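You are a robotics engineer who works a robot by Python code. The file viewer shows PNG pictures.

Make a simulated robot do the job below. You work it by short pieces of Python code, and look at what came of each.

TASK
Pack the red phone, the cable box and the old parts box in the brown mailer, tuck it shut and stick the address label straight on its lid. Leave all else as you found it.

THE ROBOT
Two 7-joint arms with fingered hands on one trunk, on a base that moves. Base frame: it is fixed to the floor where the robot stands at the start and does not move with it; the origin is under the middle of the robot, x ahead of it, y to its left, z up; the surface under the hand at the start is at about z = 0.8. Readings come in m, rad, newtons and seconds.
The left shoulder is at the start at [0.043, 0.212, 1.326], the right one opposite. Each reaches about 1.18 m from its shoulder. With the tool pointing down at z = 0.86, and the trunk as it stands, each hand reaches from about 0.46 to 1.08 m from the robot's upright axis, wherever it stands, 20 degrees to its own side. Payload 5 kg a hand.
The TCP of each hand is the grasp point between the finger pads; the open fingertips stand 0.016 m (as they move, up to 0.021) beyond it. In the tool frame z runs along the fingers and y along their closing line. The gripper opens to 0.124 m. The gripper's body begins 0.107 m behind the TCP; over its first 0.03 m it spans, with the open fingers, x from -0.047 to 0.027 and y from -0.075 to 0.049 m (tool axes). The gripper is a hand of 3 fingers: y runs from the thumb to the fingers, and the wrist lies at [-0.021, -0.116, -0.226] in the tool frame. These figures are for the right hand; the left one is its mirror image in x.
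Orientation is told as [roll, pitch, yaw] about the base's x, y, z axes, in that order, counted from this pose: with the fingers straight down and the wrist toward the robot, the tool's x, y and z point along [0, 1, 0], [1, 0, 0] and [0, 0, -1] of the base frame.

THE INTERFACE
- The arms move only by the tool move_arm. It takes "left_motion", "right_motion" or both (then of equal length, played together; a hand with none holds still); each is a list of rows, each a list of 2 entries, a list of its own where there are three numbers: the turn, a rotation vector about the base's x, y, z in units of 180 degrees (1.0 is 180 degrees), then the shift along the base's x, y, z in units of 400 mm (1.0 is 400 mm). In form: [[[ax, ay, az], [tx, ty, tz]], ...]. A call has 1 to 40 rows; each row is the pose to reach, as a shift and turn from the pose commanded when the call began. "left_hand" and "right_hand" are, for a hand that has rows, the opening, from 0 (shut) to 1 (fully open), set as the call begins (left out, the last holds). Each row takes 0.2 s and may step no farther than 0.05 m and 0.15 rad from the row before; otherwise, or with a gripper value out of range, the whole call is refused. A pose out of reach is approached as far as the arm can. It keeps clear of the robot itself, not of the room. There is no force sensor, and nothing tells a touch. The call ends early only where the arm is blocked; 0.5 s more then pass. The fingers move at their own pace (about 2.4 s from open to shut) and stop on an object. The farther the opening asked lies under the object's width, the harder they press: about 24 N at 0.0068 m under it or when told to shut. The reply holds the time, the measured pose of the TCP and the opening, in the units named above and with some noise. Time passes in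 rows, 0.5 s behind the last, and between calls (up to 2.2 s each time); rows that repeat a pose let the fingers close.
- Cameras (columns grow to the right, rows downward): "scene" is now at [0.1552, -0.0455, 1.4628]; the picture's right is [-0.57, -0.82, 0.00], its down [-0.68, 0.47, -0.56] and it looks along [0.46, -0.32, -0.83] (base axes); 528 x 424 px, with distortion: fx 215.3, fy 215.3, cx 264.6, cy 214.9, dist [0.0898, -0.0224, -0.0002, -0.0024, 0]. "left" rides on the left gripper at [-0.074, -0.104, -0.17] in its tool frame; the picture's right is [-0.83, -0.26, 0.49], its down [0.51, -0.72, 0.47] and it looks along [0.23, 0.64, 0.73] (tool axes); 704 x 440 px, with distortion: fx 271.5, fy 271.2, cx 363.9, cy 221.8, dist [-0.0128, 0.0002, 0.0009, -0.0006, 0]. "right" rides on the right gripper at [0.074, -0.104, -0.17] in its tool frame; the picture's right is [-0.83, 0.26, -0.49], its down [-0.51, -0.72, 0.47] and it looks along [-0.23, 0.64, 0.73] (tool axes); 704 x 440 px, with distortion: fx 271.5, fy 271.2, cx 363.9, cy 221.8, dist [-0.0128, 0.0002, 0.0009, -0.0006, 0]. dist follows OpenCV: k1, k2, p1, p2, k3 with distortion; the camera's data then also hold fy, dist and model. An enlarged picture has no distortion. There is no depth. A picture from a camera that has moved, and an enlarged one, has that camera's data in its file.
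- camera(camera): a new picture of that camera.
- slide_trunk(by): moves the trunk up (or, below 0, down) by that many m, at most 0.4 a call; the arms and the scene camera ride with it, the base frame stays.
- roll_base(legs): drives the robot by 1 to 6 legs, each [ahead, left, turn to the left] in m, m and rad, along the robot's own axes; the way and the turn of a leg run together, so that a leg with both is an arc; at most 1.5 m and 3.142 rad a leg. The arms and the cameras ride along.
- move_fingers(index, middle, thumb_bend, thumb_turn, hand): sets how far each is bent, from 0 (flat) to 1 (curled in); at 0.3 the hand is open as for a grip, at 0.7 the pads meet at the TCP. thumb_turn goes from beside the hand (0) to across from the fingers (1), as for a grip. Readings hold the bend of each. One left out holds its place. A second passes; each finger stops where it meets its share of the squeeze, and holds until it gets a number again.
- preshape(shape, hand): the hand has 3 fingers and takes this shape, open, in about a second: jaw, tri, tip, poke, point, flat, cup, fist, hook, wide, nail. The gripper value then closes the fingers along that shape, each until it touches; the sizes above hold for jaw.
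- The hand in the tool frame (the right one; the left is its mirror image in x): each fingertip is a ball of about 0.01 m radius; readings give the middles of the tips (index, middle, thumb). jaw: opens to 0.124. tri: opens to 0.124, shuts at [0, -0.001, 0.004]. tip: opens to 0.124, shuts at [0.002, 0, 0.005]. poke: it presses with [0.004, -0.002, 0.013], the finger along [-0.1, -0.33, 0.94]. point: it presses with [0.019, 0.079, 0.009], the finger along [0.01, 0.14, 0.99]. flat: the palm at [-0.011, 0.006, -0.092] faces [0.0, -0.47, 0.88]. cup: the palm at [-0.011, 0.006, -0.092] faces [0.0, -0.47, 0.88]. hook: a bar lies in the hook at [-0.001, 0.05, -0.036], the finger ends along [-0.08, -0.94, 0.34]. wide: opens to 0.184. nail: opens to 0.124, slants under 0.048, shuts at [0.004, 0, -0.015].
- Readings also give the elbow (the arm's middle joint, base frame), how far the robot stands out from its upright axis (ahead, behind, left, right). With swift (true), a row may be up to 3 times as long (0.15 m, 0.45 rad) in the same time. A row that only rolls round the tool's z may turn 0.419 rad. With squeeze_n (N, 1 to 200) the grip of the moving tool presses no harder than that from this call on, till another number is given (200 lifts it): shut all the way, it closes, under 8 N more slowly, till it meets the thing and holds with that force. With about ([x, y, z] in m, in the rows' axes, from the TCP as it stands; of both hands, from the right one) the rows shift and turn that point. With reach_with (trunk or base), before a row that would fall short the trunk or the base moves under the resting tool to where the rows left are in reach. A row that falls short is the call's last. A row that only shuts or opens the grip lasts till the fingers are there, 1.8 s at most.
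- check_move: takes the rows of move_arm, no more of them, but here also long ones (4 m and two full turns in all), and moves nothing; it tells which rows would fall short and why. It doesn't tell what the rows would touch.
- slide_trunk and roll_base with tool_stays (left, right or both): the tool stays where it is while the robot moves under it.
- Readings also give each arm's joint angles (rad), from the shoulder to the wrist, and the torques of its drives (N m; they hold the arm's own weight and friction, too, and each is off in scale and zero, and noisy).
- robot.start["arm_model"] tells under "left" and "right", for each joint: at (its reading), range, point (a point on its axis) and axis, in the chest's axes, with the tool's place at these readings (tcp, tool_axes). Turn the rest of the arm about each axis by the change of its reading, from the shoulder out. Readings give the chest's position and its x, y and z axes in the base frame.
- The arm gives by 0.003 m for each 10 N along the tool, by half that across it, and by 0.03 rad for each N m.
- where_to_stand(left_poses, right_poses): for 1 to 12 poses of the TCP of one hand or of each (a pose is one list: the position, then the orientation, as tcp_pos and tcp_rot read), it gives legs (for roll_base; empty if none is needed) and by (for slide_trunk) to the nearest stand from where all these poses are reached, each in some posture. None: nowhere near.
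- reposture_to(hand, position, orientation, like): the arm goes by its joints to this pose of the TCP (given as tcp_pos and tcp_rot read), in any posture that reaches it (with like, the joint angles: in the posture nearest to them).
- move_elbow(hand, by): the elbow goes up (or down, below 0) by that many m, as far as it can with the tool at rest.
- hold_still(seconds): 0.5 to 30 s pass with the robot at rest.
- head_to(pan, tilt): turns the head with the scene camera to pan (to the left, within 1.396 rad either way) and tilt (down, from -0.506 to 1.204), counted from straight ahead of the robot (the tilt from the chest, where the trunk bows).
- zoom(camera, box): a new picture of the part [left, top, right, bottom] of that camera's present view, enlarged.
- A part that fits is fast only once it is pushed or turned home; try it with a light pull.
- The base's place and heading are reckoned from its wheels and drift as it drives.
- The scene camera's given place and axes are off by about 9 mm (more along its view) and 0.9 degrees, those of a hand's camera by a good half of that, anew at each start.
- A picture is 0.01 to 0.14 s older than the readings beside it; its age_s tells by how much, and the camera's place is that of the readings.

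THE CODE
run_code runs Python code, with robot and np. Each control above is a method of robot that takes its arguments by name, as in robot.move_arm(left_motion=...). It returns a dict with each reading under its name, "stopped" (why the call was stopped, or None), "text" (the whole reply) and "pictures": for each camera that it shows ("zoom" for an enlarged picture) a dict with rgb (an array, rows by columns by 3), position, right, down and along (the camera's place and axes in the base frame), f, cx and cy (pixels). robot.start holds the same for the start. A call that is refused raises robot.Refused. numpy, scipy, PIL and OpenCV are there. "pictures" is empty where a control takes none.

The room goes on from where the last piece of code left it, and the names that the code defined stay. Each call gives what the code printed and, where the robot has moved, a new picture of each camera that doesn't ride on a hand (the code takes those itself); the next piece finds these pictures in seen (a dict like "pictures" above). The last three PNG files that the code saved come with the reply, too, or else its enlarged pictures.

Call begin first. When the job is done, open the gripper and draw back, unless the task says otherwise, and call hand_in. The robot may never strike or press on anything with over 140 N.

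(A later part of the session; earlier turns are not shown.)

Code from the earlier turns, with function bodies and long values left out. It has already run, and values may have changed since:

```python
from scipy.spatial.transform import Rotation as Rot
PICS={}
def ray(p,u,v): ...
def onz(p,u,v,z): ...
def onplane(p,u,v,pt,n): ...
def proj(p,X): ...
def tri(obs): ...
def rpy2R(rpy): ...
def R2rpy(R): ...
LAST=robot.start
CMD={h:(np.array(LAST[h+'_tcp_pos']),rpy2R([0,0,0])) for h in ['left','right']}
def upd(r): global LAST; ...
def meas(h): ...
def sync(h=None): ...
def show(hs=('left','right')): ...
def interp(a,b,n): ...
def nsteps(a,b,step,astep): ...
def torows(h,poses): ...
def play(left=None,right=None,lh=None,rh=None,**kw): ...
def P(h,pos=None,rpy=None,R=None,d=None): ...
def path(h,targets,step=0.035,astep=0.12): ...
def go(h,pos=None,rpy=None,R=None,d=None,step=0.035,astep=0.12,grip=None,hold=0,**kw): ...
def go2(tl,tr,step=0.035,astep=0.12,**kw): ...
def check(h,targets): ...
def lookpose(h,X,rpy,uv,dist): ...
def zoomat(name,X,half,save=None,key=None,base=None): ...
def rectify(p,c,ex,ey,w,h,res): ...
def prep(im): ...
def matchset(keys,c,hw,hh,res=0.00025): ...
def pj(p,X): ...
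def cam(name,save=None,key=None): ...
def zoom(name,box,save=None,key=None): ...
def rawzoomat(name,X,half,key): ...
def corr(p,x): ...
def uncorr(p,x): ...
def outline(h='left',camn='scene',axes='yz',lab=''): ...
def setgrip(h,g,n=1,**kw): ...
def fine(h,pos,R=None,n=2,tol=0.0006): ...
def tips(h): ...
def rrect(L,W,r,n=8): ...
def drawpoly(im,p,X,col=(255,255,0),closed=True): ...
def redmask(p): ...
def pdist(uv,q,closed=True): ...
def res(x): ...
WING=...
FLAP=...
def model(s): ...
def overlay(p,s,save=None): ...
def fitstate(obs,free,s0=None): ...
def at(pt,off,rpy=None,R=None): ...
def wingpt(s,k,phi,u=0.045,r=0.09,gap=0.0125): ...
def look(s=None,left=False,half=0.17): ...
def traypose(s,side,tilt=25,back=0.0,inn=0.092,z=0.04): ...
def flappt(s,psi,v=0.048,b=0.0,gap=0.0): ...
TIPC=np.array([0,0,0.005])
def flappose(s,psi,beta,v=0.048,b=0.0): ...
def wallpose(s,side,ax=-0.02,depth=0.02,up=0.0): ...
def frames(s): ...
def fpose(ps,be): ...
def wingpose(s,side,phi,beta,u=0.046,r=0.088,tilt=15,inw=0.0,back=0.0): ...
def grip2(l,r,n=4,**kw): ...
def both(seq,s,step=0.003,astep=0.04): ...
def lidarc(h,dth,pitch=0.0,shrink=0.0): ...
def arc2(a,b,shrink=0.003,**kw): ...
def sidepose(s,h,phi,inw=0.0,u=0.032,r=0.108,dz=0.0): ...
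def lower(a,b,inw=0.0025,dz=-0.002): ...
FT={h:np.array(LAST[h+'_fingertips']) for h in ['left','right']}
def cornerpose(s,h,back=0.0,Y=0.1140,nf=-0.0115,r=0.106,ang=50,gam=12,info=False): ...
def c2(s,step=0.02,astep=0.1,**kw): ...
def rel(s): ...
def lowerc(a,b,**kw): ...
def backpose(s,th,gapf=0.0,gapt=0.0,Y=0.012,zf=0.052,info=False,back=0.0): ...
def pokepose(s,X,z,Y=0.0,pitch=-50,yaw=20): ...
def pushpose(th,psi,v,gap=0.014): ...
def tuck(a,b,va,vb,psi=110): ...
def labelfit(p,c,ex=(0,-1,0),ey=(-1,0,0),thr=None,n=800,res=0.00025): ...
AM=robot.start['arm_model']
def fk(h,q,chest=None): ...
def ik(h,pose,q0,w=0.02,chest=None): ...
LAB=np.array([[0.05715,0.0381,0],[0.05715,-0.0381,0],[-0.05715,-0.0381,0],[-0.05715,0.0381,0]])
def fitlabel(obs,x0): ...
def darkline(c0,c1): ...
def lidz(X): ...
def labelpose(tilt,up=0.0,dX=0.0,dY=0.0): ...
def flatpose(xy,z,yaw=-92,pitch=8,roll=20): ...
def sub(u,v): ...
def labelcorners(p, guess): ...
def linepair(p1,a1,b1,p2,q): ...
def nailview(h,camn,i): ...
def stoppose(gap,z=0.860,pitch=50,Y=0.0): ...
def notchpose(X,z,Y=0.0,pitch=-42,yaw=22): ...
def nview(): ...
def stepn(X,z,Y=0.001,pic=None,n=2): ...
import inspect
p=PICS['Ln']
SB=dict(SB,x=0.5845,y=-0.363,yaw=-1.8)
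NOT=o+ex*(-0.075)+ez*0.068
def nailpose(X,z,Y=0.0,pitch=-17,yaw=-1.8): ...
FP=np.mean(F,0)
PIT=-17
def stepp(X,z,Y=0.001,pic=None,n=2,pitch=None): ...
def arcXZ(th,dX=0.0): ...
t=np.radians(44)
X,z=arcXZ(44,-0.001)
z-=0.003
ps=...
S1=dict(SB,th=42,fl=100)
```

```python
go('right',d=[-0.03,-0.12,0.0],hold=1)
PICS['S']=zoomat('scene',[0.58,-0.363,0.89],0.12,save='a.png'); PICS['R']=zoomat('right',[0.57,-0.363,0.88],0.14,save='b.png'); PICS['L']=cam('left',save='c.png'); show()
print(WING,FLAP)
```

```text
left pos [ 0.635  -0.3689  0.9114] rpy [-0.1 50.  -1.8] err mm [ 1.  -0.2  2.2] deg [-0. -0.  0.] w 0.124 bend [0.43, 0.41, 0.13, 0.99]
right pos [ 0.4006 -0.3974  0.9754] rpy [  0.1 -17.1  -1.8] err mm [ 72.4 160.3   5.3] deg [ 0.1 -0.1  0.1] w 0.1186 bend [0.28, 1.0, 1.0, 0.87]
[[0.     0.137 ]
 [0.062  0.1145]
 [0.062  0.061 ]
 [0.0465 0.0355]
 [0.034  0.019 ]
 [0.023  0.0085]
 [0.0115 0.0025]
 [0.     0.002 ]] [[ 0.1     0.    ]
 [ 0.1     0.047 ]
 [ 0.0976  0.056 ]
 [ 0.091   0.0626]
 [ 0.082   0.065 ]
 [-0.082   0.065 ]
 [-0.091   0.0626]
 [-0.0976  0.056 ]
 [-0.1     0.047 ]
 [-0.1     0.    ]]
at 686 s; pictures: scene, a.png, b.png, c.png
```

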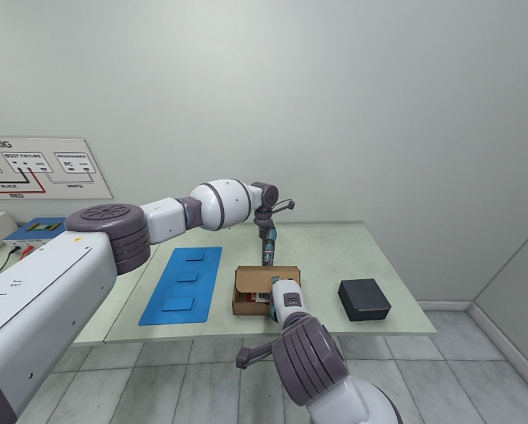

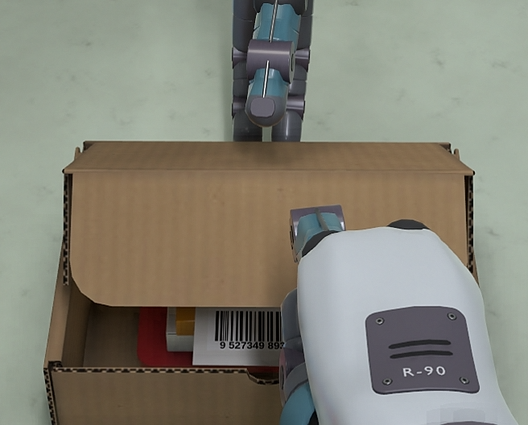

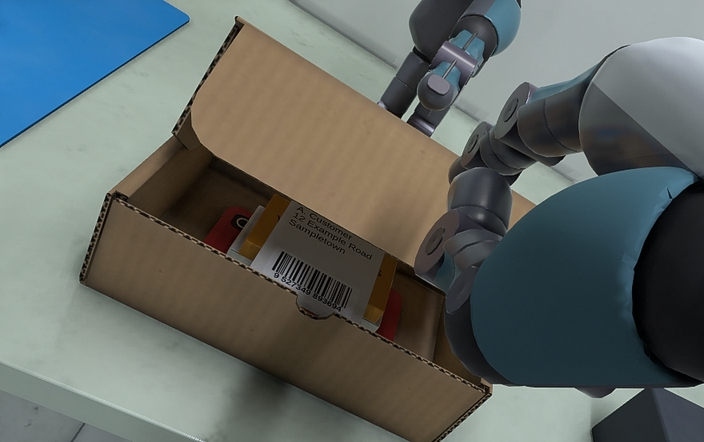

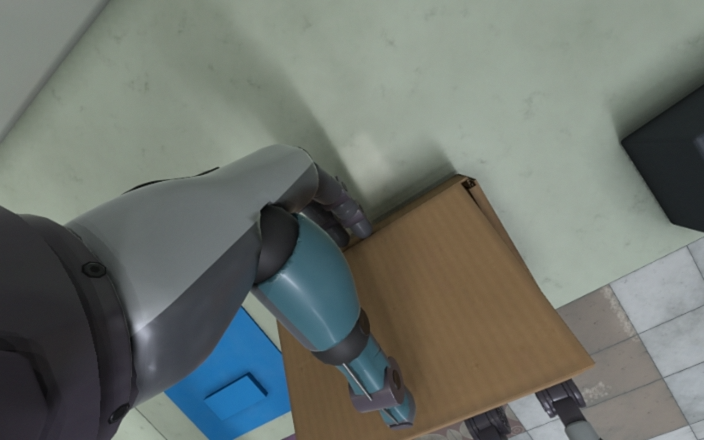

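```python
print(LAST['text'][:900]); sync('right'); print(tips('left'))
R_=PICS['R']; S_=PICS['S']; L_=PICS['L']
obs=[(R_,'top',0,108,193),(R_,'bot',0,80,280),(R_,'top',1,493,387),(R_,'lid',1,236,18),(S_,'top',0,44,362),(S_,'lid',1,64,169),(S_,'lid',2,474,173),(L_,'lid',2,593,367),(L_,'top',2,472,176),
     (R_,'fl',None,300,197),(R_,'fl',None,380,248),(S_,'fl',None,150,306),(S_,'fl',None,250,307)]
S1=fitstate(obs,['x','y','yaw','th','fl','ry','z'],dict(S1,ry=0.0,x=0.575))
S1=fitstate(obs,['x','y','yaw','th','fl'],dict(S1,ry=0.0,z=0.0))
overlay(R_,S1,'a.png')
```

```text
time_s: 686.0
left_tcp_pos: [0.635, -0.3689, 0.9114]
left_tcp_rot: [-0.001, 0.872, -0.032]
left_gripper_width: 0.124
left_shape: fingers
left_bend: [0.43, 0.41, 0.13, 0.99]
left_fingertips: [[-0.0083, 0.0524, 0.005], [0.0161, 0.0546, 0.0054], [0.0029, -0.0859, -0.0043]]
left_joint angles: [1.688, 0.237, -1.623, 1.031, 1.616, -1.55, 0.766]
left_joint torques: [51.22, -2.43, 14.18, 3.93, 0.49, 0.27, 0.17]
left_elbow: [0.4112, -0.0607, 1.2284]
right_tcp_pos: [0.4006, -0.3974, 0.9754]
right_tcp_rot: [0.002, -0.299, -0.031]
right_gripper_width: 0.1186
right_shape: point
right_bend: [0.28, 1.0, 1.0, 0.87]
right_fingertips: [[0.0189, 0.0776, -0.0002], [-0.0146, -0.0093, -0.0687], [0.0231, 0.0384, -0.0312]]
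right_joint angles: [0.384, 0.253, -0.611, 2.512, 2.81, 1.658, -2.566]
right_joint torques: [13.56, 3.43, 4.91, 19.63, -1.16, -1.06, 0.1]
right_elbow: [0.0053, -0.6591, 0.8585]
right hand out
[[ 0.6646 -0.3782  0.8681]
 [ 0.6665 -0.3538  0.8661]
 [ 0.5832 -0.3643  0.9799]]
{'x': 0.5743, 'y': -0.3627, 'yaw': -0.469, 'th': 43.3282, 'wl': 89, 'wr': 89, 'fl': 77.6159, 'z': 0.0013, 'ry': 0.5417} rms 2.14
{'x': 0.5756, 'y': -0.3627, 'yaw': -0.6866, 'th': 43.815, 'wl': 89, 'wr': 89, 'fl': 77.1583, 'z': 0.0, 'ry': 0.0} rms 2.28
at 686 s; pictures: a.png
```

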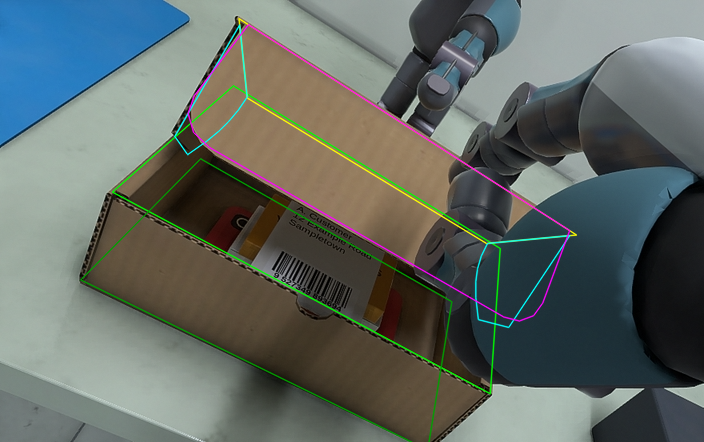

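```python
_play=play
def play(left=None,right=None,**kw):
    r=_play(left=left,right=right,**kw)
    for h,ps in (('left',left),('right',right)):
        if ps is not None:
            e=np.linalg.norm(meas(h)[0]-ps[-1][0])
            if e>0.015:
                print('FELL SHORT',h,round(e,3)); print([l for l in r['text'].split('\n') if not l.startswith(('left_','right_','chest'))]); sync(h); raise RuntimeError('short')
    return r
print([l for l in LAST['text'].split('\n') if not l.startswith(('left_','right_','chest'))])
go('left',d=[0.025,0,0.005]); go('left',d=[0.02,0.03,0.09]); go('left',pos=[0.60,-0.13,1.06],rpy=[0,10,-30],hold=1)
show()
for j in robot.start['arm_model']['right']['joints'] if isinstance(robot.start['arm_model']['right'],dict) and 'joints' in robot.start['arm_model']['right'] else [robot.start['arm_model']['right']]: print(j)
```

```text
['time_s: 686.0', 'right hand out of reach, approached as far as the arm can: row 1 (row 1: joint 4 at its end (1 is at the shoulder); short by 0.029 m and 0.0 rad)', "right joints allow a turn about the tool's z of: [1.396, 0.0]", 'trunk travel left (down, up): [-0.509, 0.054]', 'robot x, y, heading: [-0.1001, -0.3436, -0.004]', 'stands out: [0.895, 0.26, 0.373, 0.402]', 'head pan, tilt: [-0.002, 0.6]']
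left pos [ 0.6007 -0.1298  1.0602] rpy [ -0.1   9.9 -30. ] err mm [0.7 0.2 0.2] deg [-0.1 -0.  -0. ] w 0.1237 bend [0.43, 0.41, 0.13, 0.99]
right pos [ 0.4012 -0.3978  0.9762] rpy [  0.1 -17.1  -1.8] err mm [ 0.6 -0.4  0.8] deg [0. 0. 0.] w 0.1186 bend [0.28, 1.0, 1.0, 0.87]
{'at': [0.02251, 1.57045, 0.0391, 1.88827, 1.19974, -0.73635, 0.48328], 'range': [[-1.15192, 2.96706], [-0.40143, 2.56563], [-2.56563, 2.56563], [0.03491, 2.51327], [-2.86234, 2.86234], [-2.00713, 2.00713], [-3.00197, 3.00197]], 'point': [[0.02, -0.128, 0.0], [0.02, -0.2117, 0.0], [0.02, -0.3553, 0.0], [0.0558, -0.6901, 0.0021], [0.201, -0.6801, 0.011], [0.4858, -0.5864, 0.0286], [0.5307, -0.5864, -0.0031]], 'axis': [[0.0, -1.0, 0.0], [-0.9997, 0.0, -0.0226], [0.0, -1.0, -0.0003], [-0.0616, -0.0003, 0.9981], [0.9482, 0.3122, 0.0586], [0.2681, -0.8855, 0.3796], [0.817, 0.0001, -0.5767]], 'slides': [False, False, False, False, False, False, False], 'tcp': [0.6649, -0.565, -0.1507], 'tool_axes': [[-0.0002, 1.0, 0.0], [0.9522, 0.0001, 0.3054], [0.3054, 0.0001, -0.9522]]}
at 690 s; pictures: scene
```

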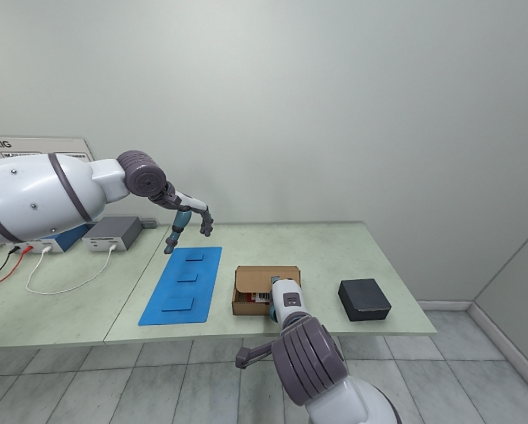

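```python
def liftpose(s,th,gap=0.0,Y=0.0,r=0.137):
    o,ex,ey,ez,Hh,er,en=frames(dict(s,th=th))
    return at(Hh+er*r+en*(0.0745+gap)+ey*Y,FP[0],[0,np.interp(th,[44,105],[-35,12]),s['yaw']])
tg=[P('right',d=[0.0,0,-0.05]),liftpose(S1,44,0.025)]+[liftpose(S1,t) for t in (44,60,75,90,105)]
check('right',tg)
q=np.array(LAST['right_joint angles'])
for t in tg:
    q,e,m=ik('right',t,q); print(np.round(q,2),round(e,3),round(m,2),np.round(fk('right',q)[2][3],2))
ql=np.array(LAST['left_joint angles']); print(ql,AM['left']['range'])
q=np.array([0.6,1.4,0.6,1.9,1.2,-0.7,0.4])
for t in tg:
    q,e,m=ik('right',t,q); print(np.round(q,2),round(e,3),round(m,2),np.round(fk('right',q)[2][3],2))
```

```text
right hand would fall short: row 7 (row 7: joint 5, 6, 7 at its end (1 is at the shoulder); short by 0.038 m and 0.157 rad; another posture of the arm reaches the last pose; with reach_with the robot looks for a place from which the rows are in reach)
right fingertips at the last pose, as now bent (base frame): [[0.613, -0.364, 1.022], [0.542, -0.396, 1.108], [0.581, -0.359, 1.062]]
[ 0.35  0.36 -0.68  2.45  2.8   1.55 -2.42] 0.0 0.07 [-0.01 -0.71  0.87]
[ 0.3   0.51 -0.88  2.25  2.35  1.17 -2.  ] 0.0 0.27 [-0.04 -0.77  0.89]
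[ 0.35  0.51 -0.88  2.26  2.4   1.2  -2.03] 0.0 0.26 [-0.02 -0.77  0.89]
[ 0.44  0.4  -0.75  2.36  2.76  1.45 -2.33] 0.0 0.11 [ 0.02 -0.72  0.88]
[ 0.44  0.03 -0.45  2.34  2.86  1.67 -2.8 ] 0.001 0.0 [ 0.04 -0.56  0.85]
[ 0.61 -0.17 -0.3   2.22  2.86  1.93 -3.  ] 0.004 0.0 [ 0.12 -0.47  0.89]
[ 0.76 -0.22 -0.23  2.07  2.86  2.01 -3.  ] 0.258 0.0 [ 0.17 -0.45  0.92]
[ 1.81   0.991 -1.515  1.873  1.353 -1.134  0.398] [[-1.15192, 2.96706], [-0.40143, 2.56563], [-2.56563, 2.56563], [0.03491, 2.51327], [-2.86234, 2.86234], [-2.00713, 2.00713], [-3.00197, 3.00197]]
[ 0.24  0.2  -0.55  2.45 -0.39 -1.47  0.53] 0.0 0.07 [-0.06 -0.64  0.85]
[ 0.15  0.38 -0.71  2.25 -0.8  -1.02  0.98] 0.0 0.27 [-0.11 -0.71  0.87]
[ 0.19  0.36 -0.7   2.26 -0.74 -1.05  0.93] 0.0 0.26 [-0.09 -0.71  0.87]
[ 0.31  0.25 -0.61  2.36 -0.42 -1.36  0.62] 0.0 0.16 [-0.03 -0.66  0.85]
[ 0.53  0.19 -0.56  2.34 -0.19 -1.71  0.54] 0.0 0.17 [ 0.07 -0.63  0.87]
[ 1.77  0.7  -1.66  2.22  0.76 -1.49  1.6 ] 0.0 0.29 [ 0.33 -0.84  1.27]
[ 1.88  0.66 -1.65  2.03  1.09 -1.42  1.42] 0.0 0.49 [ 0.34 -0.83  1.32]
at 690 s; pictures: scene
```

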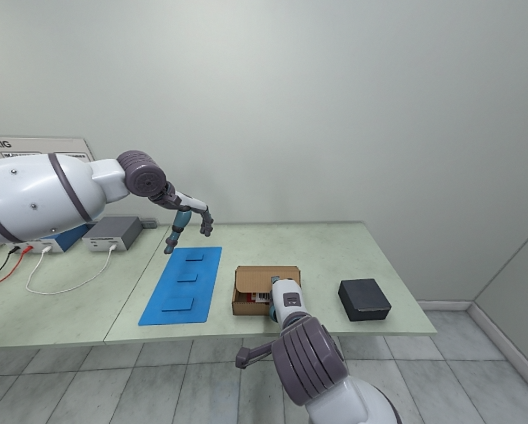

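```python
for tg in ([P('right',pos=[0.45,-0.42,1.06],rpy=[0,-35,0]),P('right',pos=[0.62,-0.6,1.16],rpy=[0,-45,0]),P('right',pos=[0.65,-0.75,1.18],rpy=[0,-45,0])],):
    check('right',tg)
    q=np.array(LAST['right_joint angles'])
    for t in tg:
        q,e,m=ik('right',t,q); print(np.round(q,2),round(e,3),round(m,2),np.round(fk('right',q)[2][3],2))
q,e,m=ik('right',P('right',pos=[0.65,-0.75,1.18],rpy=[0,-20,20]),np.array([1.0,1.2,-1.0,1.9,0.8,-0.9,0.8])); print(np.round(q,2),e,m,np.round(fk('right',q)[2][3],2))
```

```text
right hand would fall short: row 1, 2, 3 (row 1: joint 4 at its end (1 is at the shoulder); short by 0.097 m and 0.297 rad; another posture of the arm reaches the last pose; with reach_with the robot looks for a place from which the rows are in reach)
right fingertips at the last pose, as now bent (base frame): [[0.706, -0.731, 1.236], [0.596, -0.764, 1.224], [0.655, -0.727, 1.231]]
[ 0.67  0.54 -0.81  2.51  2.76  1.57 -2.25] 0.154 0.0 [ 0.11 -0.78  0.93]
[ 2.48  1.03 -2.57  2.28  2.86  1.12 -0.99] 0.17 0.0 [ 0.18 -0.96  1.45]
[ 2.6   1.32 -2.57  2.11  2.86  0.71 -1.15] 0.11 0.0 [ 0.07 -1.02  1.39]
[ 1.27  1.28 -0.77  1.87  1.29 -0.83  0.21] 6.69080017688304e-06 0.6444863901751645 [ 0.09 -1.01  1.25]
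at 690 s; pictures: scene
```

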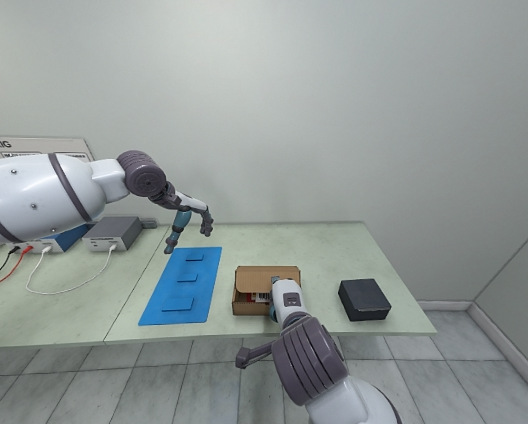

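```python
tg=[P('right',pos=[0.385,-0.41,0.935],rpy=[0,-17,0]),P('right',pos=[0.39,-0.53,0.91],rpy=[0,-17,0]),P('right',pos=[0.47,-0.60,0.97],rpy=[0,-20,0]),P('right',pos=[0.58,-0.68,1.06],rpy=[0,-35,0]),P('right',pos=[0.62,-0.78,1.15],rpy=[0,-50,0])]
check('right',tg)
q=np.array(LAST['right_joint angles'])
for t in tg:
    q,e,m=ik('right',t,q); print(np.round(q,2),round(e,3),round(m,2),np.round(fk('right',q)[2][3],2))
```

```text
right hand would fall short: row 2, 3, 4, 5 (row 2: joint 4, 5 at its end (1 is at the shoulder); short by 0.092 m and 0.0 rad; another posture of the arm reaches the last pose; with reach_with the robot looks for a place from which the rows are in reach)
right fingertips at the last pose, as now bent (base frame): [[0.671, -0.761, 1.211], [0.562, -0.794, 1.189], [0.621, -0.757, 1.201]]
[ 0.35  0.42 -0.68  2.5   2.84  1.56 -2.41] 0.0 0.01 [-0.01 -0.73  0.88]
[ 0.55  1.03 -0.97  2.51  2.86  1.35 -1.81] 0.207 0.0 [ 0.02 -0.95  1.07]
[ 2.16  1.17 -2.57  2.43  2.86  1.12 -1.1 ] 0.32 0.0 [ 0.15 -0.99  1.35]
[ 2.38  1.25 -2.57  2.25  2.86  0.91 -1.13] 0.134 0.0 [ 0.1  -1.01  1.38]
[ 1.43  1.5  -1.37  2.14  2.8   0.66 -1.31] 0.001 0.06 [ 0.01 -1.03  1.3 ]
at 690 s; pictures: scene
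```

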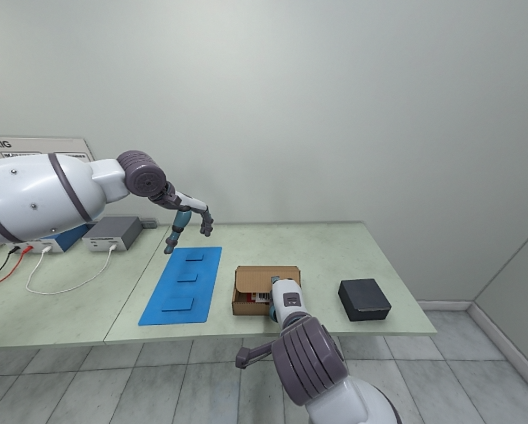

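```python
tg=[P('right',pos=[0.39,-0.40,0.96],rpy=[0,-45,0]),P('right',pos=[0.39,-0.42,0.97],rpy=[0,-75,0]),P('right',pos=[0.42,-0.62,0.99],rpy=[0,-80,0]),P('right',pos=[0.58,-0.72,1.06],rpy=[0,-75,0]),P('right',pos=[0.66,-0.80,1.18],rpy=[0,-70,0])]
check('right',tg)
q=np.array(LAST['right_joint angles'])
for t in tg:
    q,e,m=ik('right',t,q); print(np.round(q,2),round(e,3),round(m,2),np.round(fk('right',q)[2][3],2))
```

```text
right hand would fall short: row 1 (row 1: joint 4 at its end (1 is at the shoulder); short by 0.018 m and 0.471 rad; another posture of the arm reaches the last pose; with reach_with the robot looks for a place from which the rows are in reach)
right fingertips at the last pose, as now bent (base frame): [[0.688, -0.781, 1.254], [0.593, -0.814, 1.197], [0.644, -0.777, 1.228]]
[ 0.28  0.57 -0.89  2.46  2.23  1.2  -2.04] 0.0 0.06 [-0.05 -0.8   0.91]
[-0.02  0.46 -0.66  2.24  1.28  0.81 -1.35] 0.0 0.28 [-0.17 -0.75  0.9 ]
[-0.19  0.65 -0.2   2.21  1.15  0.71 -0.83] 0.0 0.3 [-0.21 -0.84  0.97]
[ 0.16  0.35  0.19  2.07  0.69  0.01 -0.29] 0.0 0.45 [-0.09 -0.73  0.88]
[ 0.4   0.69  0.14  1.99  0.04 -0.25  0.67] 0.0 0.52 [ 0.01 -0.87  0.96]
at 690 s; pictures: scene
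```

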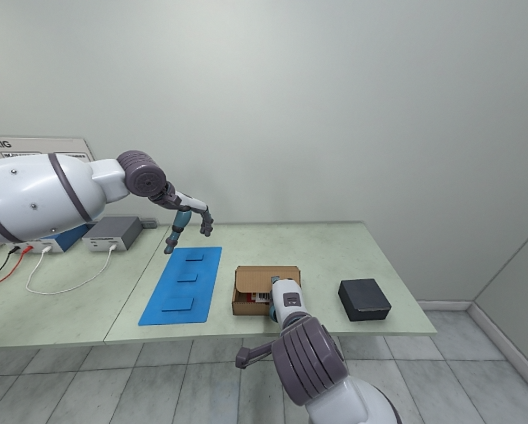

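```python
tg=[P('right',pos=[0.395,-0.39,0.92],rpy=[0,-18,0]),P('right',pos=[0.39,-0.39,0.91],rpy=[0,-45,0]),P('right',pos=[0.39,-0.42,0.95],rpy=[0,-75,0]),P('right',pos=[0.42,-0.62,0.99],rpy=[0,-80,0]),P('right',pos=[0.58,-0.72,1.08],rpy=[0,-75,0]),P('right',pos=[0.66,-0.76,1.18],rpy=[0,-65,0])]
r=check('right',tg)
if 'every row' in r['text']:
    play(right=path('right',tg,0.03,0.1)); show(); print(LAST['right_joint angles'],LAST['right_elbow'])
    check('right',[P('right',pos=[0.62,-0.66,1.12],rpy=[0,-20,20]),P('right',pos=[0.58,-0.6,1.08],rpy=[0,0,90])])
```

```text
every row is in reach
right fingertips at the last pose, as now bent (base frame): [[0.694, -0.741, 1.252], [0.595, -0.774, 1.202], [0.648, -0.737, 1.229]]
left pos [ 0.6002 -0.13    1.0599] rpy [ -0.1   9.9 -30. ] err mm [ 0.2  0.  -0.1] deg [-0.1 -0.  -0. ] w 0.1237 bend [0.43, 0.41, 0.13, 0.99]
right pos [ 0.6617 -0.7591  1.1799] rpy [  0.  -64.6   0.1] err mm [ 1.7  0.9 -0.1] deg [-0.   0.4  0.1] w 0.1186 bend [0.28, 1.0, 1.0, 0.87]
[0.576, 1.199, -0.394, 2.058, 2.52, 0.599, -1.401] [0.0225, -1.0008, 1.1534]
right hand would fall short: row 1, 2 (row 1: joint 3, 5 at its end (1 is at the shoulder); short by 0.061 m and 0.436 rad; another posture of the arm reaches the last pose; with reach_with the robot looks for a place from which the rows are in reach)
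right fingertips at the last pose, as now bent (base frame): [[0.562, -0.522, 1.081], [0.595, -0.609, 1.15], [0.558, -0.562, 1.113]]
at 697 s; pictures: scene
```

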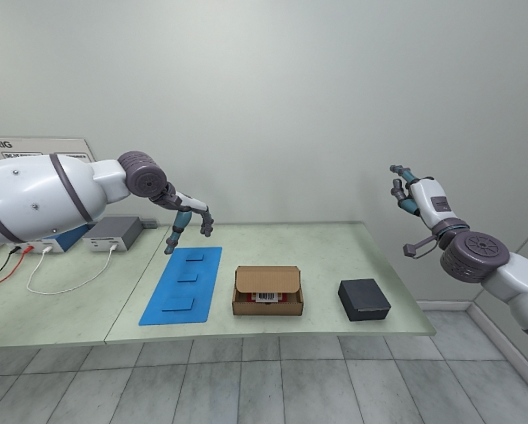

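```python
tp=P('right',pos=[0.64,-0.72,1.17],rpy=[0,-20,20])
q,e,m=ik('right',tp,np.array([1.4,1.1,-1.1,1.9,1.2,-0.9,0.5])); print(np.round(q,2),e,m)
upd(robot.reposture_to(hand='right',position=tp[0].tolist(),orientation=np.radians([0,-20,20]).tolist(),like=q.tolist())); CMD['right']=tp; show(); print(LAST['right_joint angles'],LAST['right_elbow'])
upd(robot.preshape(shape='jaw',hand='right'))
upd(robot.preshape(shape='point',hand='left')); upd(robot.hold_still(seconds=1.5))
FPL=np.array(LAST['left_fingertips']); print(FPL)
def liftpose(s,th,gap=0.0,Y=0.0,r=0.137,yaw=-25):
    o,ex,ey,ez,Hh,er,en=frames(dict(s,th=th))
    R=Rot.from_euler('y',np.interp(th,[44,105],[-35,12]),degrees=True).as_matrix()@rpy2R(np.radians([0,0,yaw]))
    return at(Hh+er*r+en*(0.0745+gap)+ey*Y,FP[0]*[-1,1,1],R=R)
for yw in (0,-25):
    tg=[P('left',pos=[0.5,-0.25,1.0],rpy=[0,-10,-25]),liftpose(S1,44,0.025,r=0.19,yaw=yw),liftpose(S1,44,0.025,yaw=yw)]+[liftpose(S1,t,yaw=yw) for t in (44,60,75,90,105)]
    check('left',tg)
    q=np.array(LAST['left_joint angles'])
    for t in tg:
        q,e,m=ik('left',t,q); print(np.round(q,2),round(e,3),round(m,2),np.round(fk('left',q)[2][3],2))
```

```text
[ 1.27  1.28 -0.82  1.93  1.21 -0.82  0.31] 1.2980137391126143e-05 0.5820670208729508
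left pos [ 0.6002 -0.1301  1.0603] rpy [ -0.1   9.9 -30. ] err mm [ 0.2 -0.1  0.3] deg [-0.1 -0.  -0. ] w 0.1237 bend [0.43, 0.41, 0.13, 0.99]
right pos [ 0.6399 -0.7207  1.1699] rpy [  0.4 -19.9  19.9] err mm [-0.1 -0.7 -0.1] deg [0.3 0.2 0. ] w 0.1186 bend [0.28, 1.0, 1.0, 0.87]
[1.234, 1.265, -0.763, 1.927, 1.215, -0.836, 0.291] [0.0895, -1.0072, 1.2448]
[[-0.0183  0.0784  0.0005]
 [ 0.0148 -0.0093 -0.0704]
 [-0.0233  0.0373 -0.0317]]
every row is in reach
left fingertips at the last pose, as now bent (base frame): [[0.613, -0.361, 1.023], [0.542, -0.329, 1.109], [0.579, -0.366, 1.063]]
[ 1.27  0.97 -1.19  2.3   0.6  -1.13  0.92] 0.0 0.22 [0.2  0.24 1.17]
[ 0.1   0.33 -0.76  2.34 -0.85 -1.09  0.9 ] 0.0 0.17 [-0.13 -0.01  0.87]
[ 0.17  0.34 -0.76  2.22 -0.83 -1.05  0.98] 0.0 0.29 [-0.09  0.    0.87]
[ 0.21  0.33 -0.75  2.23 -0.77 -1.07  0.94] 0.0 0.28 [-0.07 -0.    0.86]
[ 0.33  0.22 -0.66  2.33 -0.46 -1.38  0.64] 0.0 0.19 [-0.02 -0.05  0.85]
[ 0.53  0.14 -0.6   2.31 -0.24 -1.72  0.54] 0.0 0.2 [ 0.08 -0.09  0.87]
[ 1.79  0.63 -1.69  2.19  0.76 -1.5   1.64] 0.0 0.32 [0.35 0.12 1.28]
[ 1.88  0.6  -1.67  2.    1.1  -1.42  1.45] 0.0 0.51 [0.36 0.1  1.32]
every row is in reach
left fingertips at the last pose, as now bent (base frame): [[0.613, -0.361, 1.023], [0.564, -0.295, 1.105], [0.581, -0.348, 1.062]]
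[ 1.27  0.97 -1.19  2.3   0.6  -1.13  0.92] 0.0 0.22 [0.2  0.24 1.17]
[ 0.17  0.53 -0.68  2.41 -0.44 -0.94  0.5 ] 0.0 0.11 [-0.08  0.09  0.9 ]
[ 0.25  0.55 -0.71  2.28 -0.44 -0.88  0.58] 0.0 0.23 [-0.05  0.09  0.9 ]
[ 0.29  0.54 -0.7   2.29 -0.38 -0.91  0.54] 0.0 0.23 [-0.04  0.09  0.9 ]
[ 0.57  0.6  -0.77  2.35 -0.01 -1.25  0.56] 0.0 0.16 [0.08 0.11 0.94]
[ 1.3   0.81 -1.33  2.31  0.41 -1.3   1.02] 0.0 0.21 [0.25 0.19 1.14]
[ 1.56  0.79 -1.42  2.17  0.82 -1.25  0.99] 0.0 0.34 [0.29 0.18 1.22]
[ 1.69  0.74 -1.45  1.96  1.16 -1.24  0.85] 0.0 0.55 [0.32 0.16 1.26]
at 704 s; pictures: scene
```

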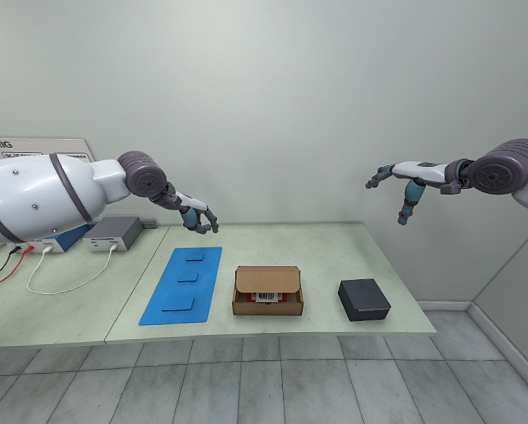

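```python
lp=lambda th,gap=0.0,Y=0.0,r=0.137,s=None: liftpose(s or S1,th,gap,Y,r,yaw=0)
tg=[lp(60,0.03,Y=0.2,r=0.17),lp(44,0.02,Y=0.17),lp(44,0.02)]
r=check('left',tg); assert 'every row' in r['text']
play(left=path('left',tg,0.03,0.1)+[tg[-1]]); show()
zoomat('scene',[0.56,-0.363,0.9],0.13,save='a.png')
play(left=[lp(44,g) for g in (0.012,0.006,0.0)]+[lp(t) for t in np.arange(45.5,65.1,1.5)]+[lp(65)]); show()
p=zoomat('scene',[0.58,-0.363,0.92],0.15); overlay(p,dict(S1,th=65),'b.png'); p=zoomat('left',[0.58,-0.363,0.92],0.18); overlay(p,dict(S1,th=65),'c.png')
```

```text
left hand would fall short: row 1 (row 1: joint 4 at its end (1 is at the shoulder); short by 0.019 m and 0.052 rad; another posture of the arm reaches the last pose; with reach_with the robot looks for a place from which the rows are in reach)
left fingertips at the last pose, as now bent (base frame): [[0.485, -0.359, 0.898], [0.374, -0.327, 0.905], [0.433, -0.364, 0.901]]
Traceback (most recent call last):
  File "code157", line 3, in <module>
    r=check('left',tg); assert 'every row' in r['text']
                               ^^^^^^^^^^^^^^^^^^^^^^^^
AssertionError
at 704 s; pictures: scene
```

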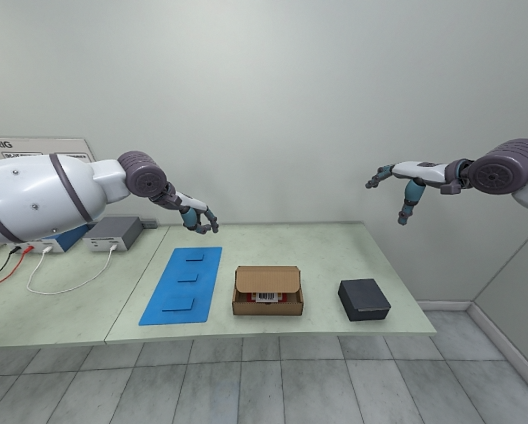

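```python
w=lp(44,0.02,Y=0.18); 
tg=[(w[0]+[0.09,0,0.05],w[1]),(w[0]+[0.02,0,0],w[1]),lp(44,0.02,Y=0.13),lp(44,0.02)]
r=check('left',tg); assert 'every row' in r['text']
play(left=path('left',tg,0.03,0.1)+[tg[-1]]); show()
zoomat('scene',[0.56,-0.363,0.9],0.13,save='a.png')
play(left=[lp(44,g) for g in (0.012,0.006,0.0)]+[lp(t) for t in np.arange(45.5,65.1,1.5)]+[lp(65)]); show()
p=zoomat('scene',[0.58,-0.363,0.92],0.15); overlay(p,dict(S1,th=65),'b.png'); p=zoomat('left',[0.58,-0.363,0.92],0.18); overlay(p,dict(S1,th=65),'c.png')
```

```text
every row is in reach
left fingertips at the last pose, as now bent (base frame): [[0.485, -0.359, 0.898], [0.374, -0.327, 0.905], [0.433, -0.364, 0.901]]
left pos [ 0.4207 -0.3413  0.8559] rpy [  0.2 -35.1  -0.1] err mm [-0.5  1.   4.1] deg [ 0.1 -0.1 -0. ] w 0.1191 bend [0.28, 1.0, 1.0, 0.86]
right pos [ 0.6402 -0.7198  1.1714] rpy [  0.3 -20.1  20. ] err mm [0.2 0.2 1.4] deg [0.3 0.1 0.1] w 0.1212 bend [0.31, 0.3, 0.3, 0.97]
left pos [ 0.45   -0.3423  0.9383] rpy [ -0.2 -18.8  -0.1] err mm [0.2 0.4 1.4] deg [-0.2  0.  -0.1] w 0.0 bend [0.28, 1.0, 1.0, 0.86]
right pos [ 0.6399 -0.7188  1.1697] rpy [  0.3 -19.9  20.1] err mm [-0.1  1.2 -0.3] deg [0.3 0.2 0.2] w 0.1212 bend [0.31, 0.3, 0.3, 0.97]
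at 713 s; pictures: scene, a.png, b.png, c.png
```

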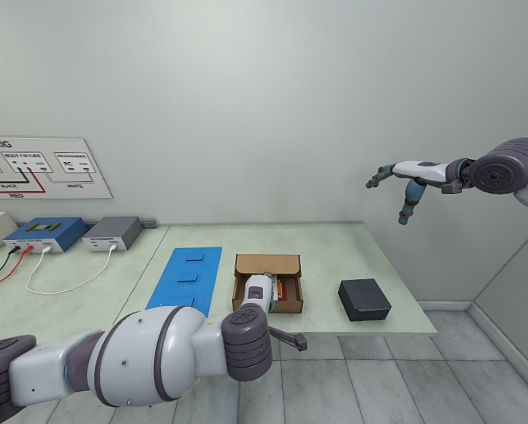

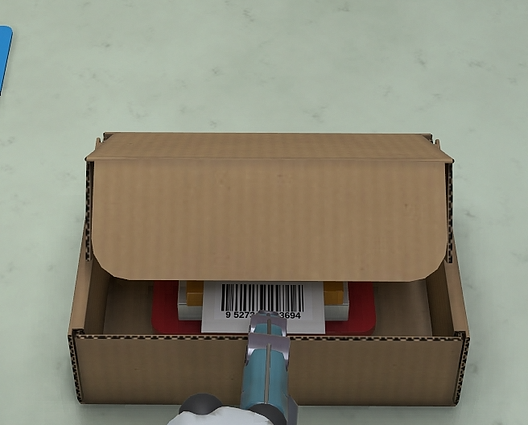

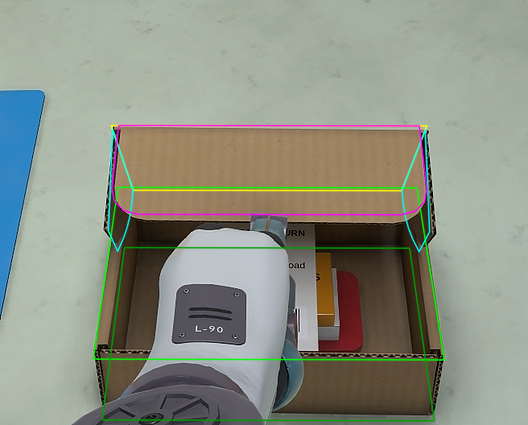

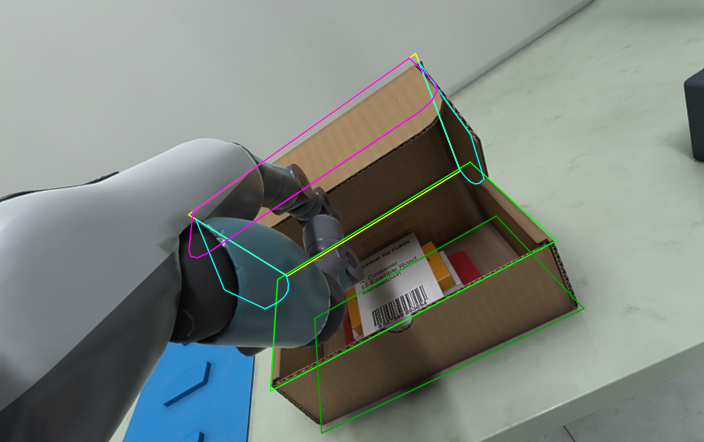

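```python
S2=dict(S1,x=S1['x']+0.006)
play(left=[lp(t,s=dict(S1,x=np.interp(t,[65,72],[S1['x'],S2['x']]))) for t in np.arange(66.5,90.1,1.5)]+[lp(90,s=S2)]); show()
p=zoomat('scene',[0.58,-0.363,0.92],0.16); overlay(p,dict(S2,th=90,wl=72,wr=72),'a.png'); p=zoomat('right',[0.58,-0.363,0.92],0.18); overlay(p,dict(S2,th=90,wl=72,wr=72),'b.png')
```

```text
left pos [ 0.5017 -0.3435  1.0105] rpy [0.1 0.2 0.2] err mm [-0.7 -0.2  3.4] deg [ 0.1 -0.2  0.2] w 0.1189 bend [0.28, 1.0, 1.0, 0.86]
right pos [ 0.6399 -0.7189  1.1699] rpy [  0.3 -19.9  20.1] err mm [-0.1  1.1 -0.1] deg [0.3 0.2 0.2] w 0.1212 bend [0.31, 0.3, 0.3, 0.97]
at 716 s; pictures: scene, a.png, b.png
```

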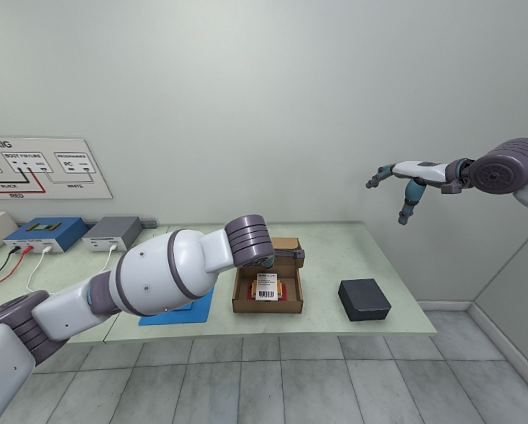

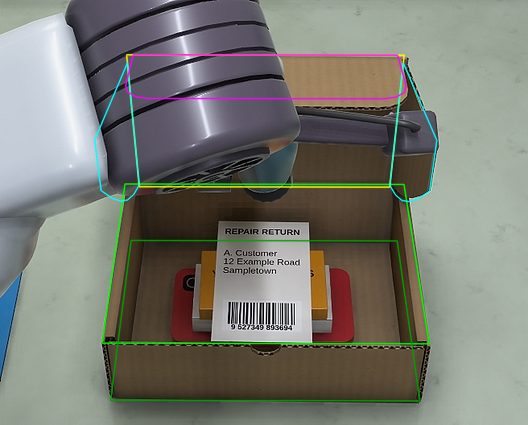

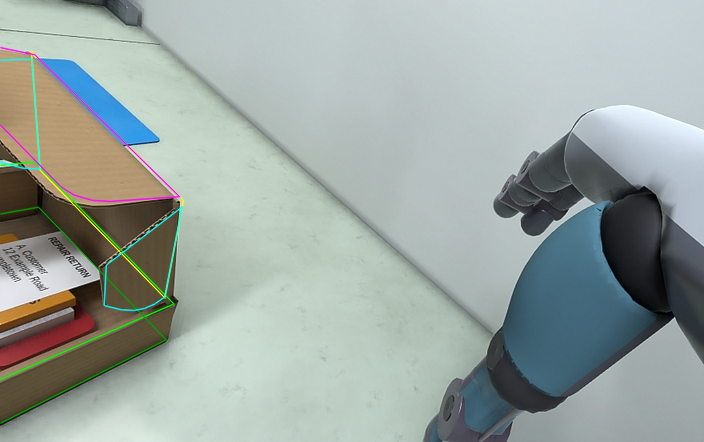

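```python
play(left=[lp(t,s=S2) for t in np.arange(91.5,108.1,1.5)]+[lp(108,s=S2)]); show()
play(left=[lp(t,s=S2) for t in np.arange(106,81.9,-2)]+[lp(82,0.02,s=S2)])
w=lp(82,0.03,s=S2,r=0.19)
tg=[w,(w[0]+[0.06,0.2,0.03],w[1])]
tg=[w,P('left',pos=[0.56,-0.10,1.08],rpy=[0,5,-30])]
r=check('left',tg); assert 'every row' in r['text']
play(left=path('left',tg,0.03,0.1)+[tg[-1]]); show()
PICS['S']=zoomat('scene',[0.58,-0.363,0.92],0.16); overlay(PICS['S'],dict(S2,th=90,wl=72,wr=72),'a.png'); PICS['L']=zoomat('left',[0.58,-0.363,0.92],0.16); overlay(PICS['L'],dict(S2,th=90,wl=72,wr=72),'b.png')
```

```text
left pos [ 0.5502 -0.3429  1.0406] rpy [-0.1 11.9 -0.2] err mm [0.3 1.  1.5] deg [-0.1 -0.1 -0.2] w 0.0 bend [0.27, 1.0, 1.0, 0.86]
right pos [ 0.6398 -0.7187  1.17  ] rpy [  0.3 -20.1  19.9] err mm [-0.2  1.3  0. ] deg [0.3 0.1 0.1] w 0.1212 bend [0.31, 0.3, 0.3, 0.97]
every row is in reach
left fingertips at the last pose, as now bent (base frame): [[0.617, -0.154, 1.075], [0.565, -0.086, 1.152], [0.583, -0.139, 1.11]]
left pos [ 0.5603 -0.102   1.0824] rpy [ -0.1   4.9 -30.1] err mm [ 0.3 -2.   2.4] deg [-0.1 -0.  -0.1] w 0.1192 bend [0.29, 1.0, 1.0, 0.86]
right pos [ 0.6398 -0.7202  1.1704] rpy [  0.3 -20.1  19.9] err mm [-0.2 -0.2  0.4] deg [0.3 0.1 0.1] w 0.1212 bend [0.31, 0.3, 0.3, 0.97]
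at 726 s; pictures: scene, a.png, b.png
```

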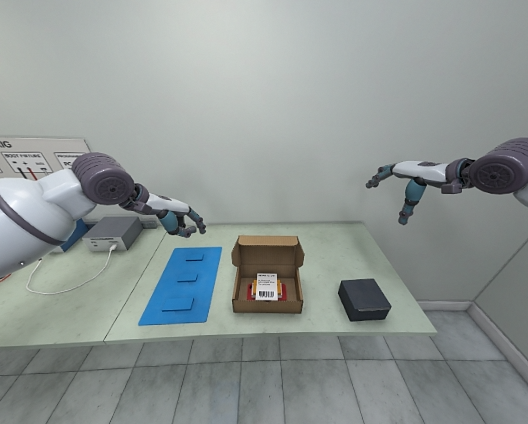

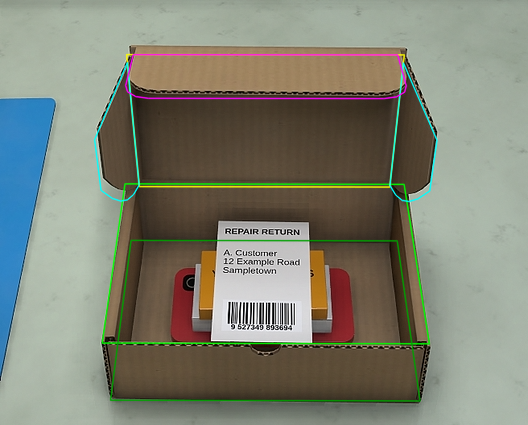

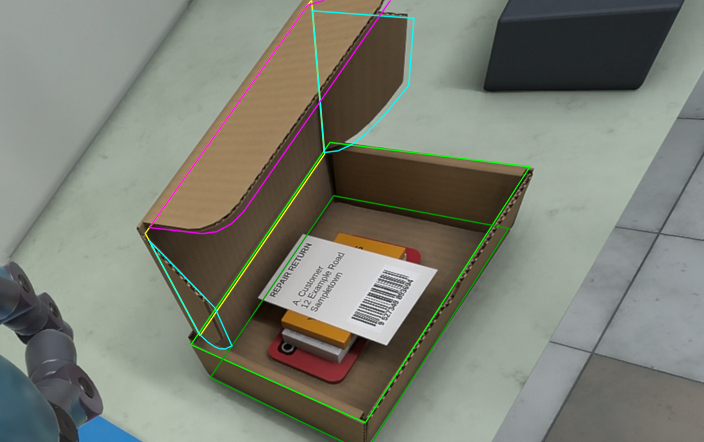

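```python
PICS['S2']=zoomat('scene',[0.58,-0.363,0.843],0.075,save='a.png'); PICS['L2']=zoomat('left',[0.58,-0.363,0.843],0.085,save='b.png')
for k,g in (('S',[(218,221),(309,222),(312,341),(211,340)]),('L',[(259,300),(303,235),(437,271),(394,349)])):
    print(k,[np.round(onz(PICS[k],u,v,0.843),4) for u,v in g])
```

```text
S [array([ 0.6418, -0.3248,  0.843 ]), array([ 0.64  , -0.4014,  0.843 ]), array([ 0.5274, -0.3975,  0.843 ]), array([ 0.529 , -0.3218,  0.843 ])]
L [array([ 0.6399, -0.3219,  0.843 ]), array([ 0.6391, -0.3986,  0.843 ]), array([ 0.5259, -0.3944,  0.843 ]), array([ 0.5223, -0.3188,  0.843 ])]
at 726 s; pictures: a.png, b.png
```

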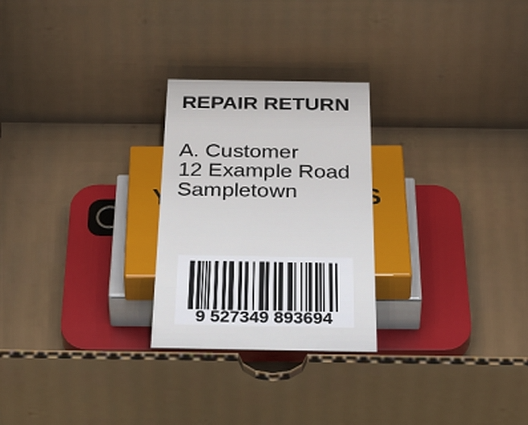

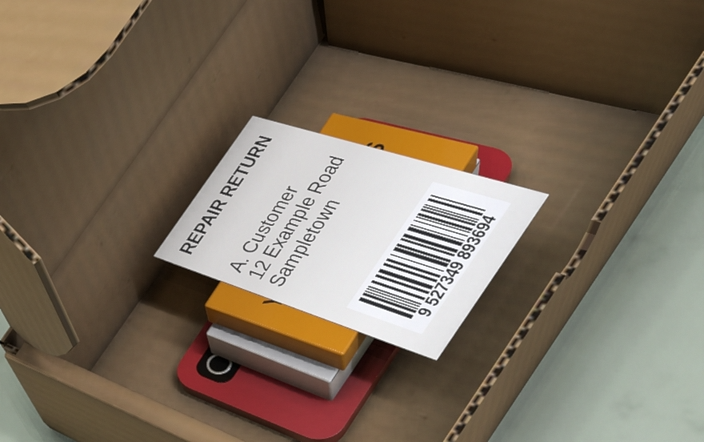

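```python
A,B=PICS['S2'],PICS['L2']
obs=[(A,0,167,79),(A,1,370,83),(A,2,377,351),(A,3,150,348),(B,0,153,256),(B,1,254,116),(B,2,549,194),(B,3,437,361)]
Lp,LR=fitlabel(obs,np.array([0.583,-0.36,0.843,0,0,-0.03]))
zt=Lp[2]
print('parts top',[np.round(onz(A,u,v,zt),4) for u,v in [(130,146),(401,146),(412,276),(124,275)]],[np.round(onz(B,u,v,zt),4) for u,v in [(333,114),(476,146),(343,356),(206,307)]])
print('cable corner',tri([(A,108,297),(B,331,384)]) if True else '')
S_,L_=PICS['S'],PICS['L']
obs=[(S_,'top',0,102,343),(S_,'top',1,431,346),(S_,'bot',0,109,402),(S_,'bot',1,422,403),(S_,'lid',1,127,46),(S_,'lid',2,407,48),(L_,'top',0,365,423),(L_,'top',1,534,169),(L_,'top',3,190,337),(L_,'lid',1,138,224)]
S3=fitstate(obs,['x','y','yaw','th'],dict(S2,th=94,wl=72,wr=72))
print(FT if 'FT' in globals() else '', TIPC)
```

```text
label [ 0.5848 -0.361   0.8413] [-0.26  0.06 -1.94] rms mm 0.39
parts top [array([ 0.6125, -0.3118,  0.8413]), array([ 0.6116, -0.4112,  0.8413]), array([ 0.5563, -0.4113,  0.8413]), array([ 0.5577, -0.3116,  0.8413])] [array([ 0.6112, -0.4101,  0.8413]), array([ 0.5569, -0.4099,  0.8413]), array([ 0.5566, -0.3102,  0.8413]), array([ 0.6114, -0.3106,  0.8413])]
cable corner (array([ 0.5592, -0.305 ,  0.826 ]), array([0.0006, 0.0006]))
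{'x': 0.5803, 'y': -0.3642, 'yaw': -1.442, 'th': 93.6315, 'wl': 72, 'wr': 72, 'fl': 77.1583, 'z': 0.0, 'ry': 0.0} rms 2.0
{'left': array([[-0.0086,  0.0598,  0.0049],
       [ 0.0166,  0.06  ,  0.0054],
       [-0.0001, -0.0607,  0.0029]]), 'right': array([[ 0.0088,  0.0324,  0.0049],
       [-0.0147,  0.0312,  0.005 ],
       [ 0.0007, -0.0329,  0.0045]])} [0.    0.    0.005]
at 726 s; pictures: none, as the robot has not moved
```

```python
go('right',pos=[0.58,-0.60,1.10],rpy=[0,0,88],hold=1)
upd(robot.preshape(shape='tip',hand='right'))
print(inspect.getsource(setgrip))
for g in (0.8,0.7,0.61):
    play(right=[CMD['right']]*6,rh=g)
    F=[]
    for i in range(3): upd(robot.hold_still(seconds=0.5)); F.append(LAST['right_fingertips'])
    print(g,LAST['right_gripper_width'],np.round(np.mean(F,0),4).tolist(),LAST['right_bend'])
t=meas('right')[0]
zoomat('scene',t+[0,0,0.03],0.08,save='a.png'); zoomat('left',t+[0,0,0.03],0.08,save='b.png'); PICS['D']=zoomat('scene',[0.545,-0.70,0.86],0.1,save='c.png')
```

```text
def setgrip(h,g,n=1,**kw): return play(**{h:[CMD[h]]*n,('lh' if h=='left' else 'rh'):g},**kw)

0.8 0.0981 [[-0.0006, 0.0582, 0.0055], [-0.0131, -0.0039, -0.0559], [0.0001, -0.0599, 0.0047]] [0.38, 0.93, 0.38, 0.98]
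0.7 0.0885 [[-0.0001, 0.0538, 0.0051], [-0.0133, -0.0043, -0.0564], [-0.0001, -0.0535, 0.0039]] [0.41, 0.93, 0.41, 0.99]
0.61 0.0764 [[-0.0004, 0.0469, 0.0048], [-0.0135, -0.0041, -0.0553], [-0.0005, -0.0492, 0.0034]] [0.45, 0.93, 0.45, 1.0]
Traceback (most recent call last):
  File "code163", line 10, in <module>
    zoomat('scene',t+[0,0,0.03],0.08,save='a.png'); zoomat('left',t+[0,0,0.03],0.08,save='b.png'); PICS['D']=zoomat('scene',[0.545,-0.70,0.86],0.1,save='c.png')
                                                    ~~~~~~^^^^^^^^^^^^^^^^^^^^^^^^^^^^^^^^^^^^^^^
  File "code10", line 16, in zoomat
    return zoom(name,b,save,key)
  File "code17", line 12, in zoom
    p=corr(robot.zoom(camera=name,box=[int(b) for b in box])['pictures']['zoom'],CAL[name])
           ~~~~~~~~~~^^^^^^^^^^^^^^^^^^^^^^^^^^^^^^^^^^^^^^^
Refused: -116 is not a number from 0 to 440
at 740 s; pictures: scene, a.png
```

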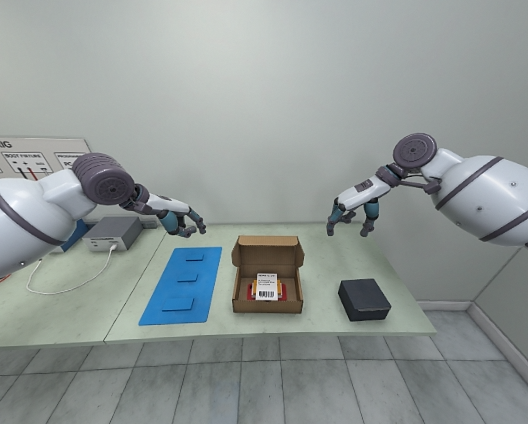

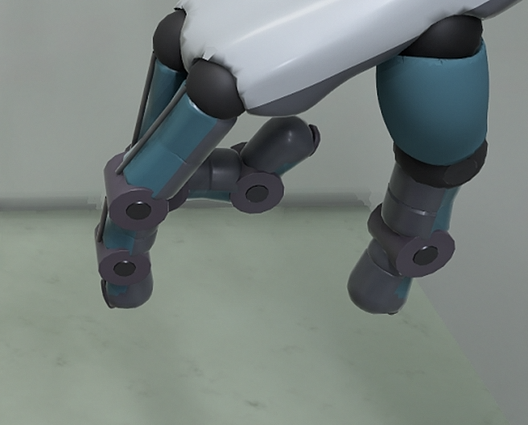

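```python
PICS['D']=zoomat('scene',[0.545,-0.70,0.86],0.1,save='c.png')
TP=np.array([-0.0003,-0.0008,0.0041])
def edgepose(pt,yaw,lean=-18):
    R=Rot.from_euler('z',yaw,degrees=True).as_matrix()@Rot.from_euler('y',lean,degrees=True).as_matrix()@rpy2R(np.radians([0,0,90]))
    return at(pt,TP,R=R)
G=Lp+LR@np.array([-0.0445,0,0]); print(G)
w=edgepose(G+[-0.02,0,0.075],-1.94); print(w[1].round(2))
tg=[edgepose(G+[-0.04,-0.12,0.17],-1.94),edgepose(G+[-0.04,0,0.14],-1.94),w,edgepose(G,-1.94)]
r=check('right',tg); assert 'every row' in r['text']
play(right=path('right',tg[:3],0.03,0.1)+[w],rh=0.74); show(); print(tips('right'))
zoomat('scene',G+[0.02,0,0.06],0.13,save='a.png'); zoomat('left',G+[0.02,0,0.06],0.13,save='b.png')
```

```text
[ 0.5403 -0.3595  0.8413]
[[-0.95  0.03  0.31]
 [ 0.03  1.   -0.01]
 [-0.31  0.   -0.95]]
every row is in reach
right fingertips at the last pose, as now bent (base frame): [[0.542, -0.312, 0.84], [0.534, -0.363, 0.902], [0.538, -0.408, 0.841]]
left pos [ 0.56   -0.1021  1.0826] rpy [ -0.1   4.9 -30.1] err mm [ 0.  -2.1  2.6] deg [-0.1 -0.  -0.1] w 0.1192 bend [0.29, 1.0, 1.0, 0.86]
right pos [ 0.5187 -0.3585  0.9207] rpy [-17.9  -0.1  88.1] err mm [-0.1  0.2  0.6] deg [0.1 0.1 0. ] w 0.0926 bend [0.4, 0.93, 0.4, 0.99]
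[[ 0.5221 -0.3033  0.9165]
 [ 0.5144 -0.3625  0.9775]
 [ 0.5184 -0.4147  0.9161]]
at 743 s; pictures: scene, c.png, a.png, b.png
```

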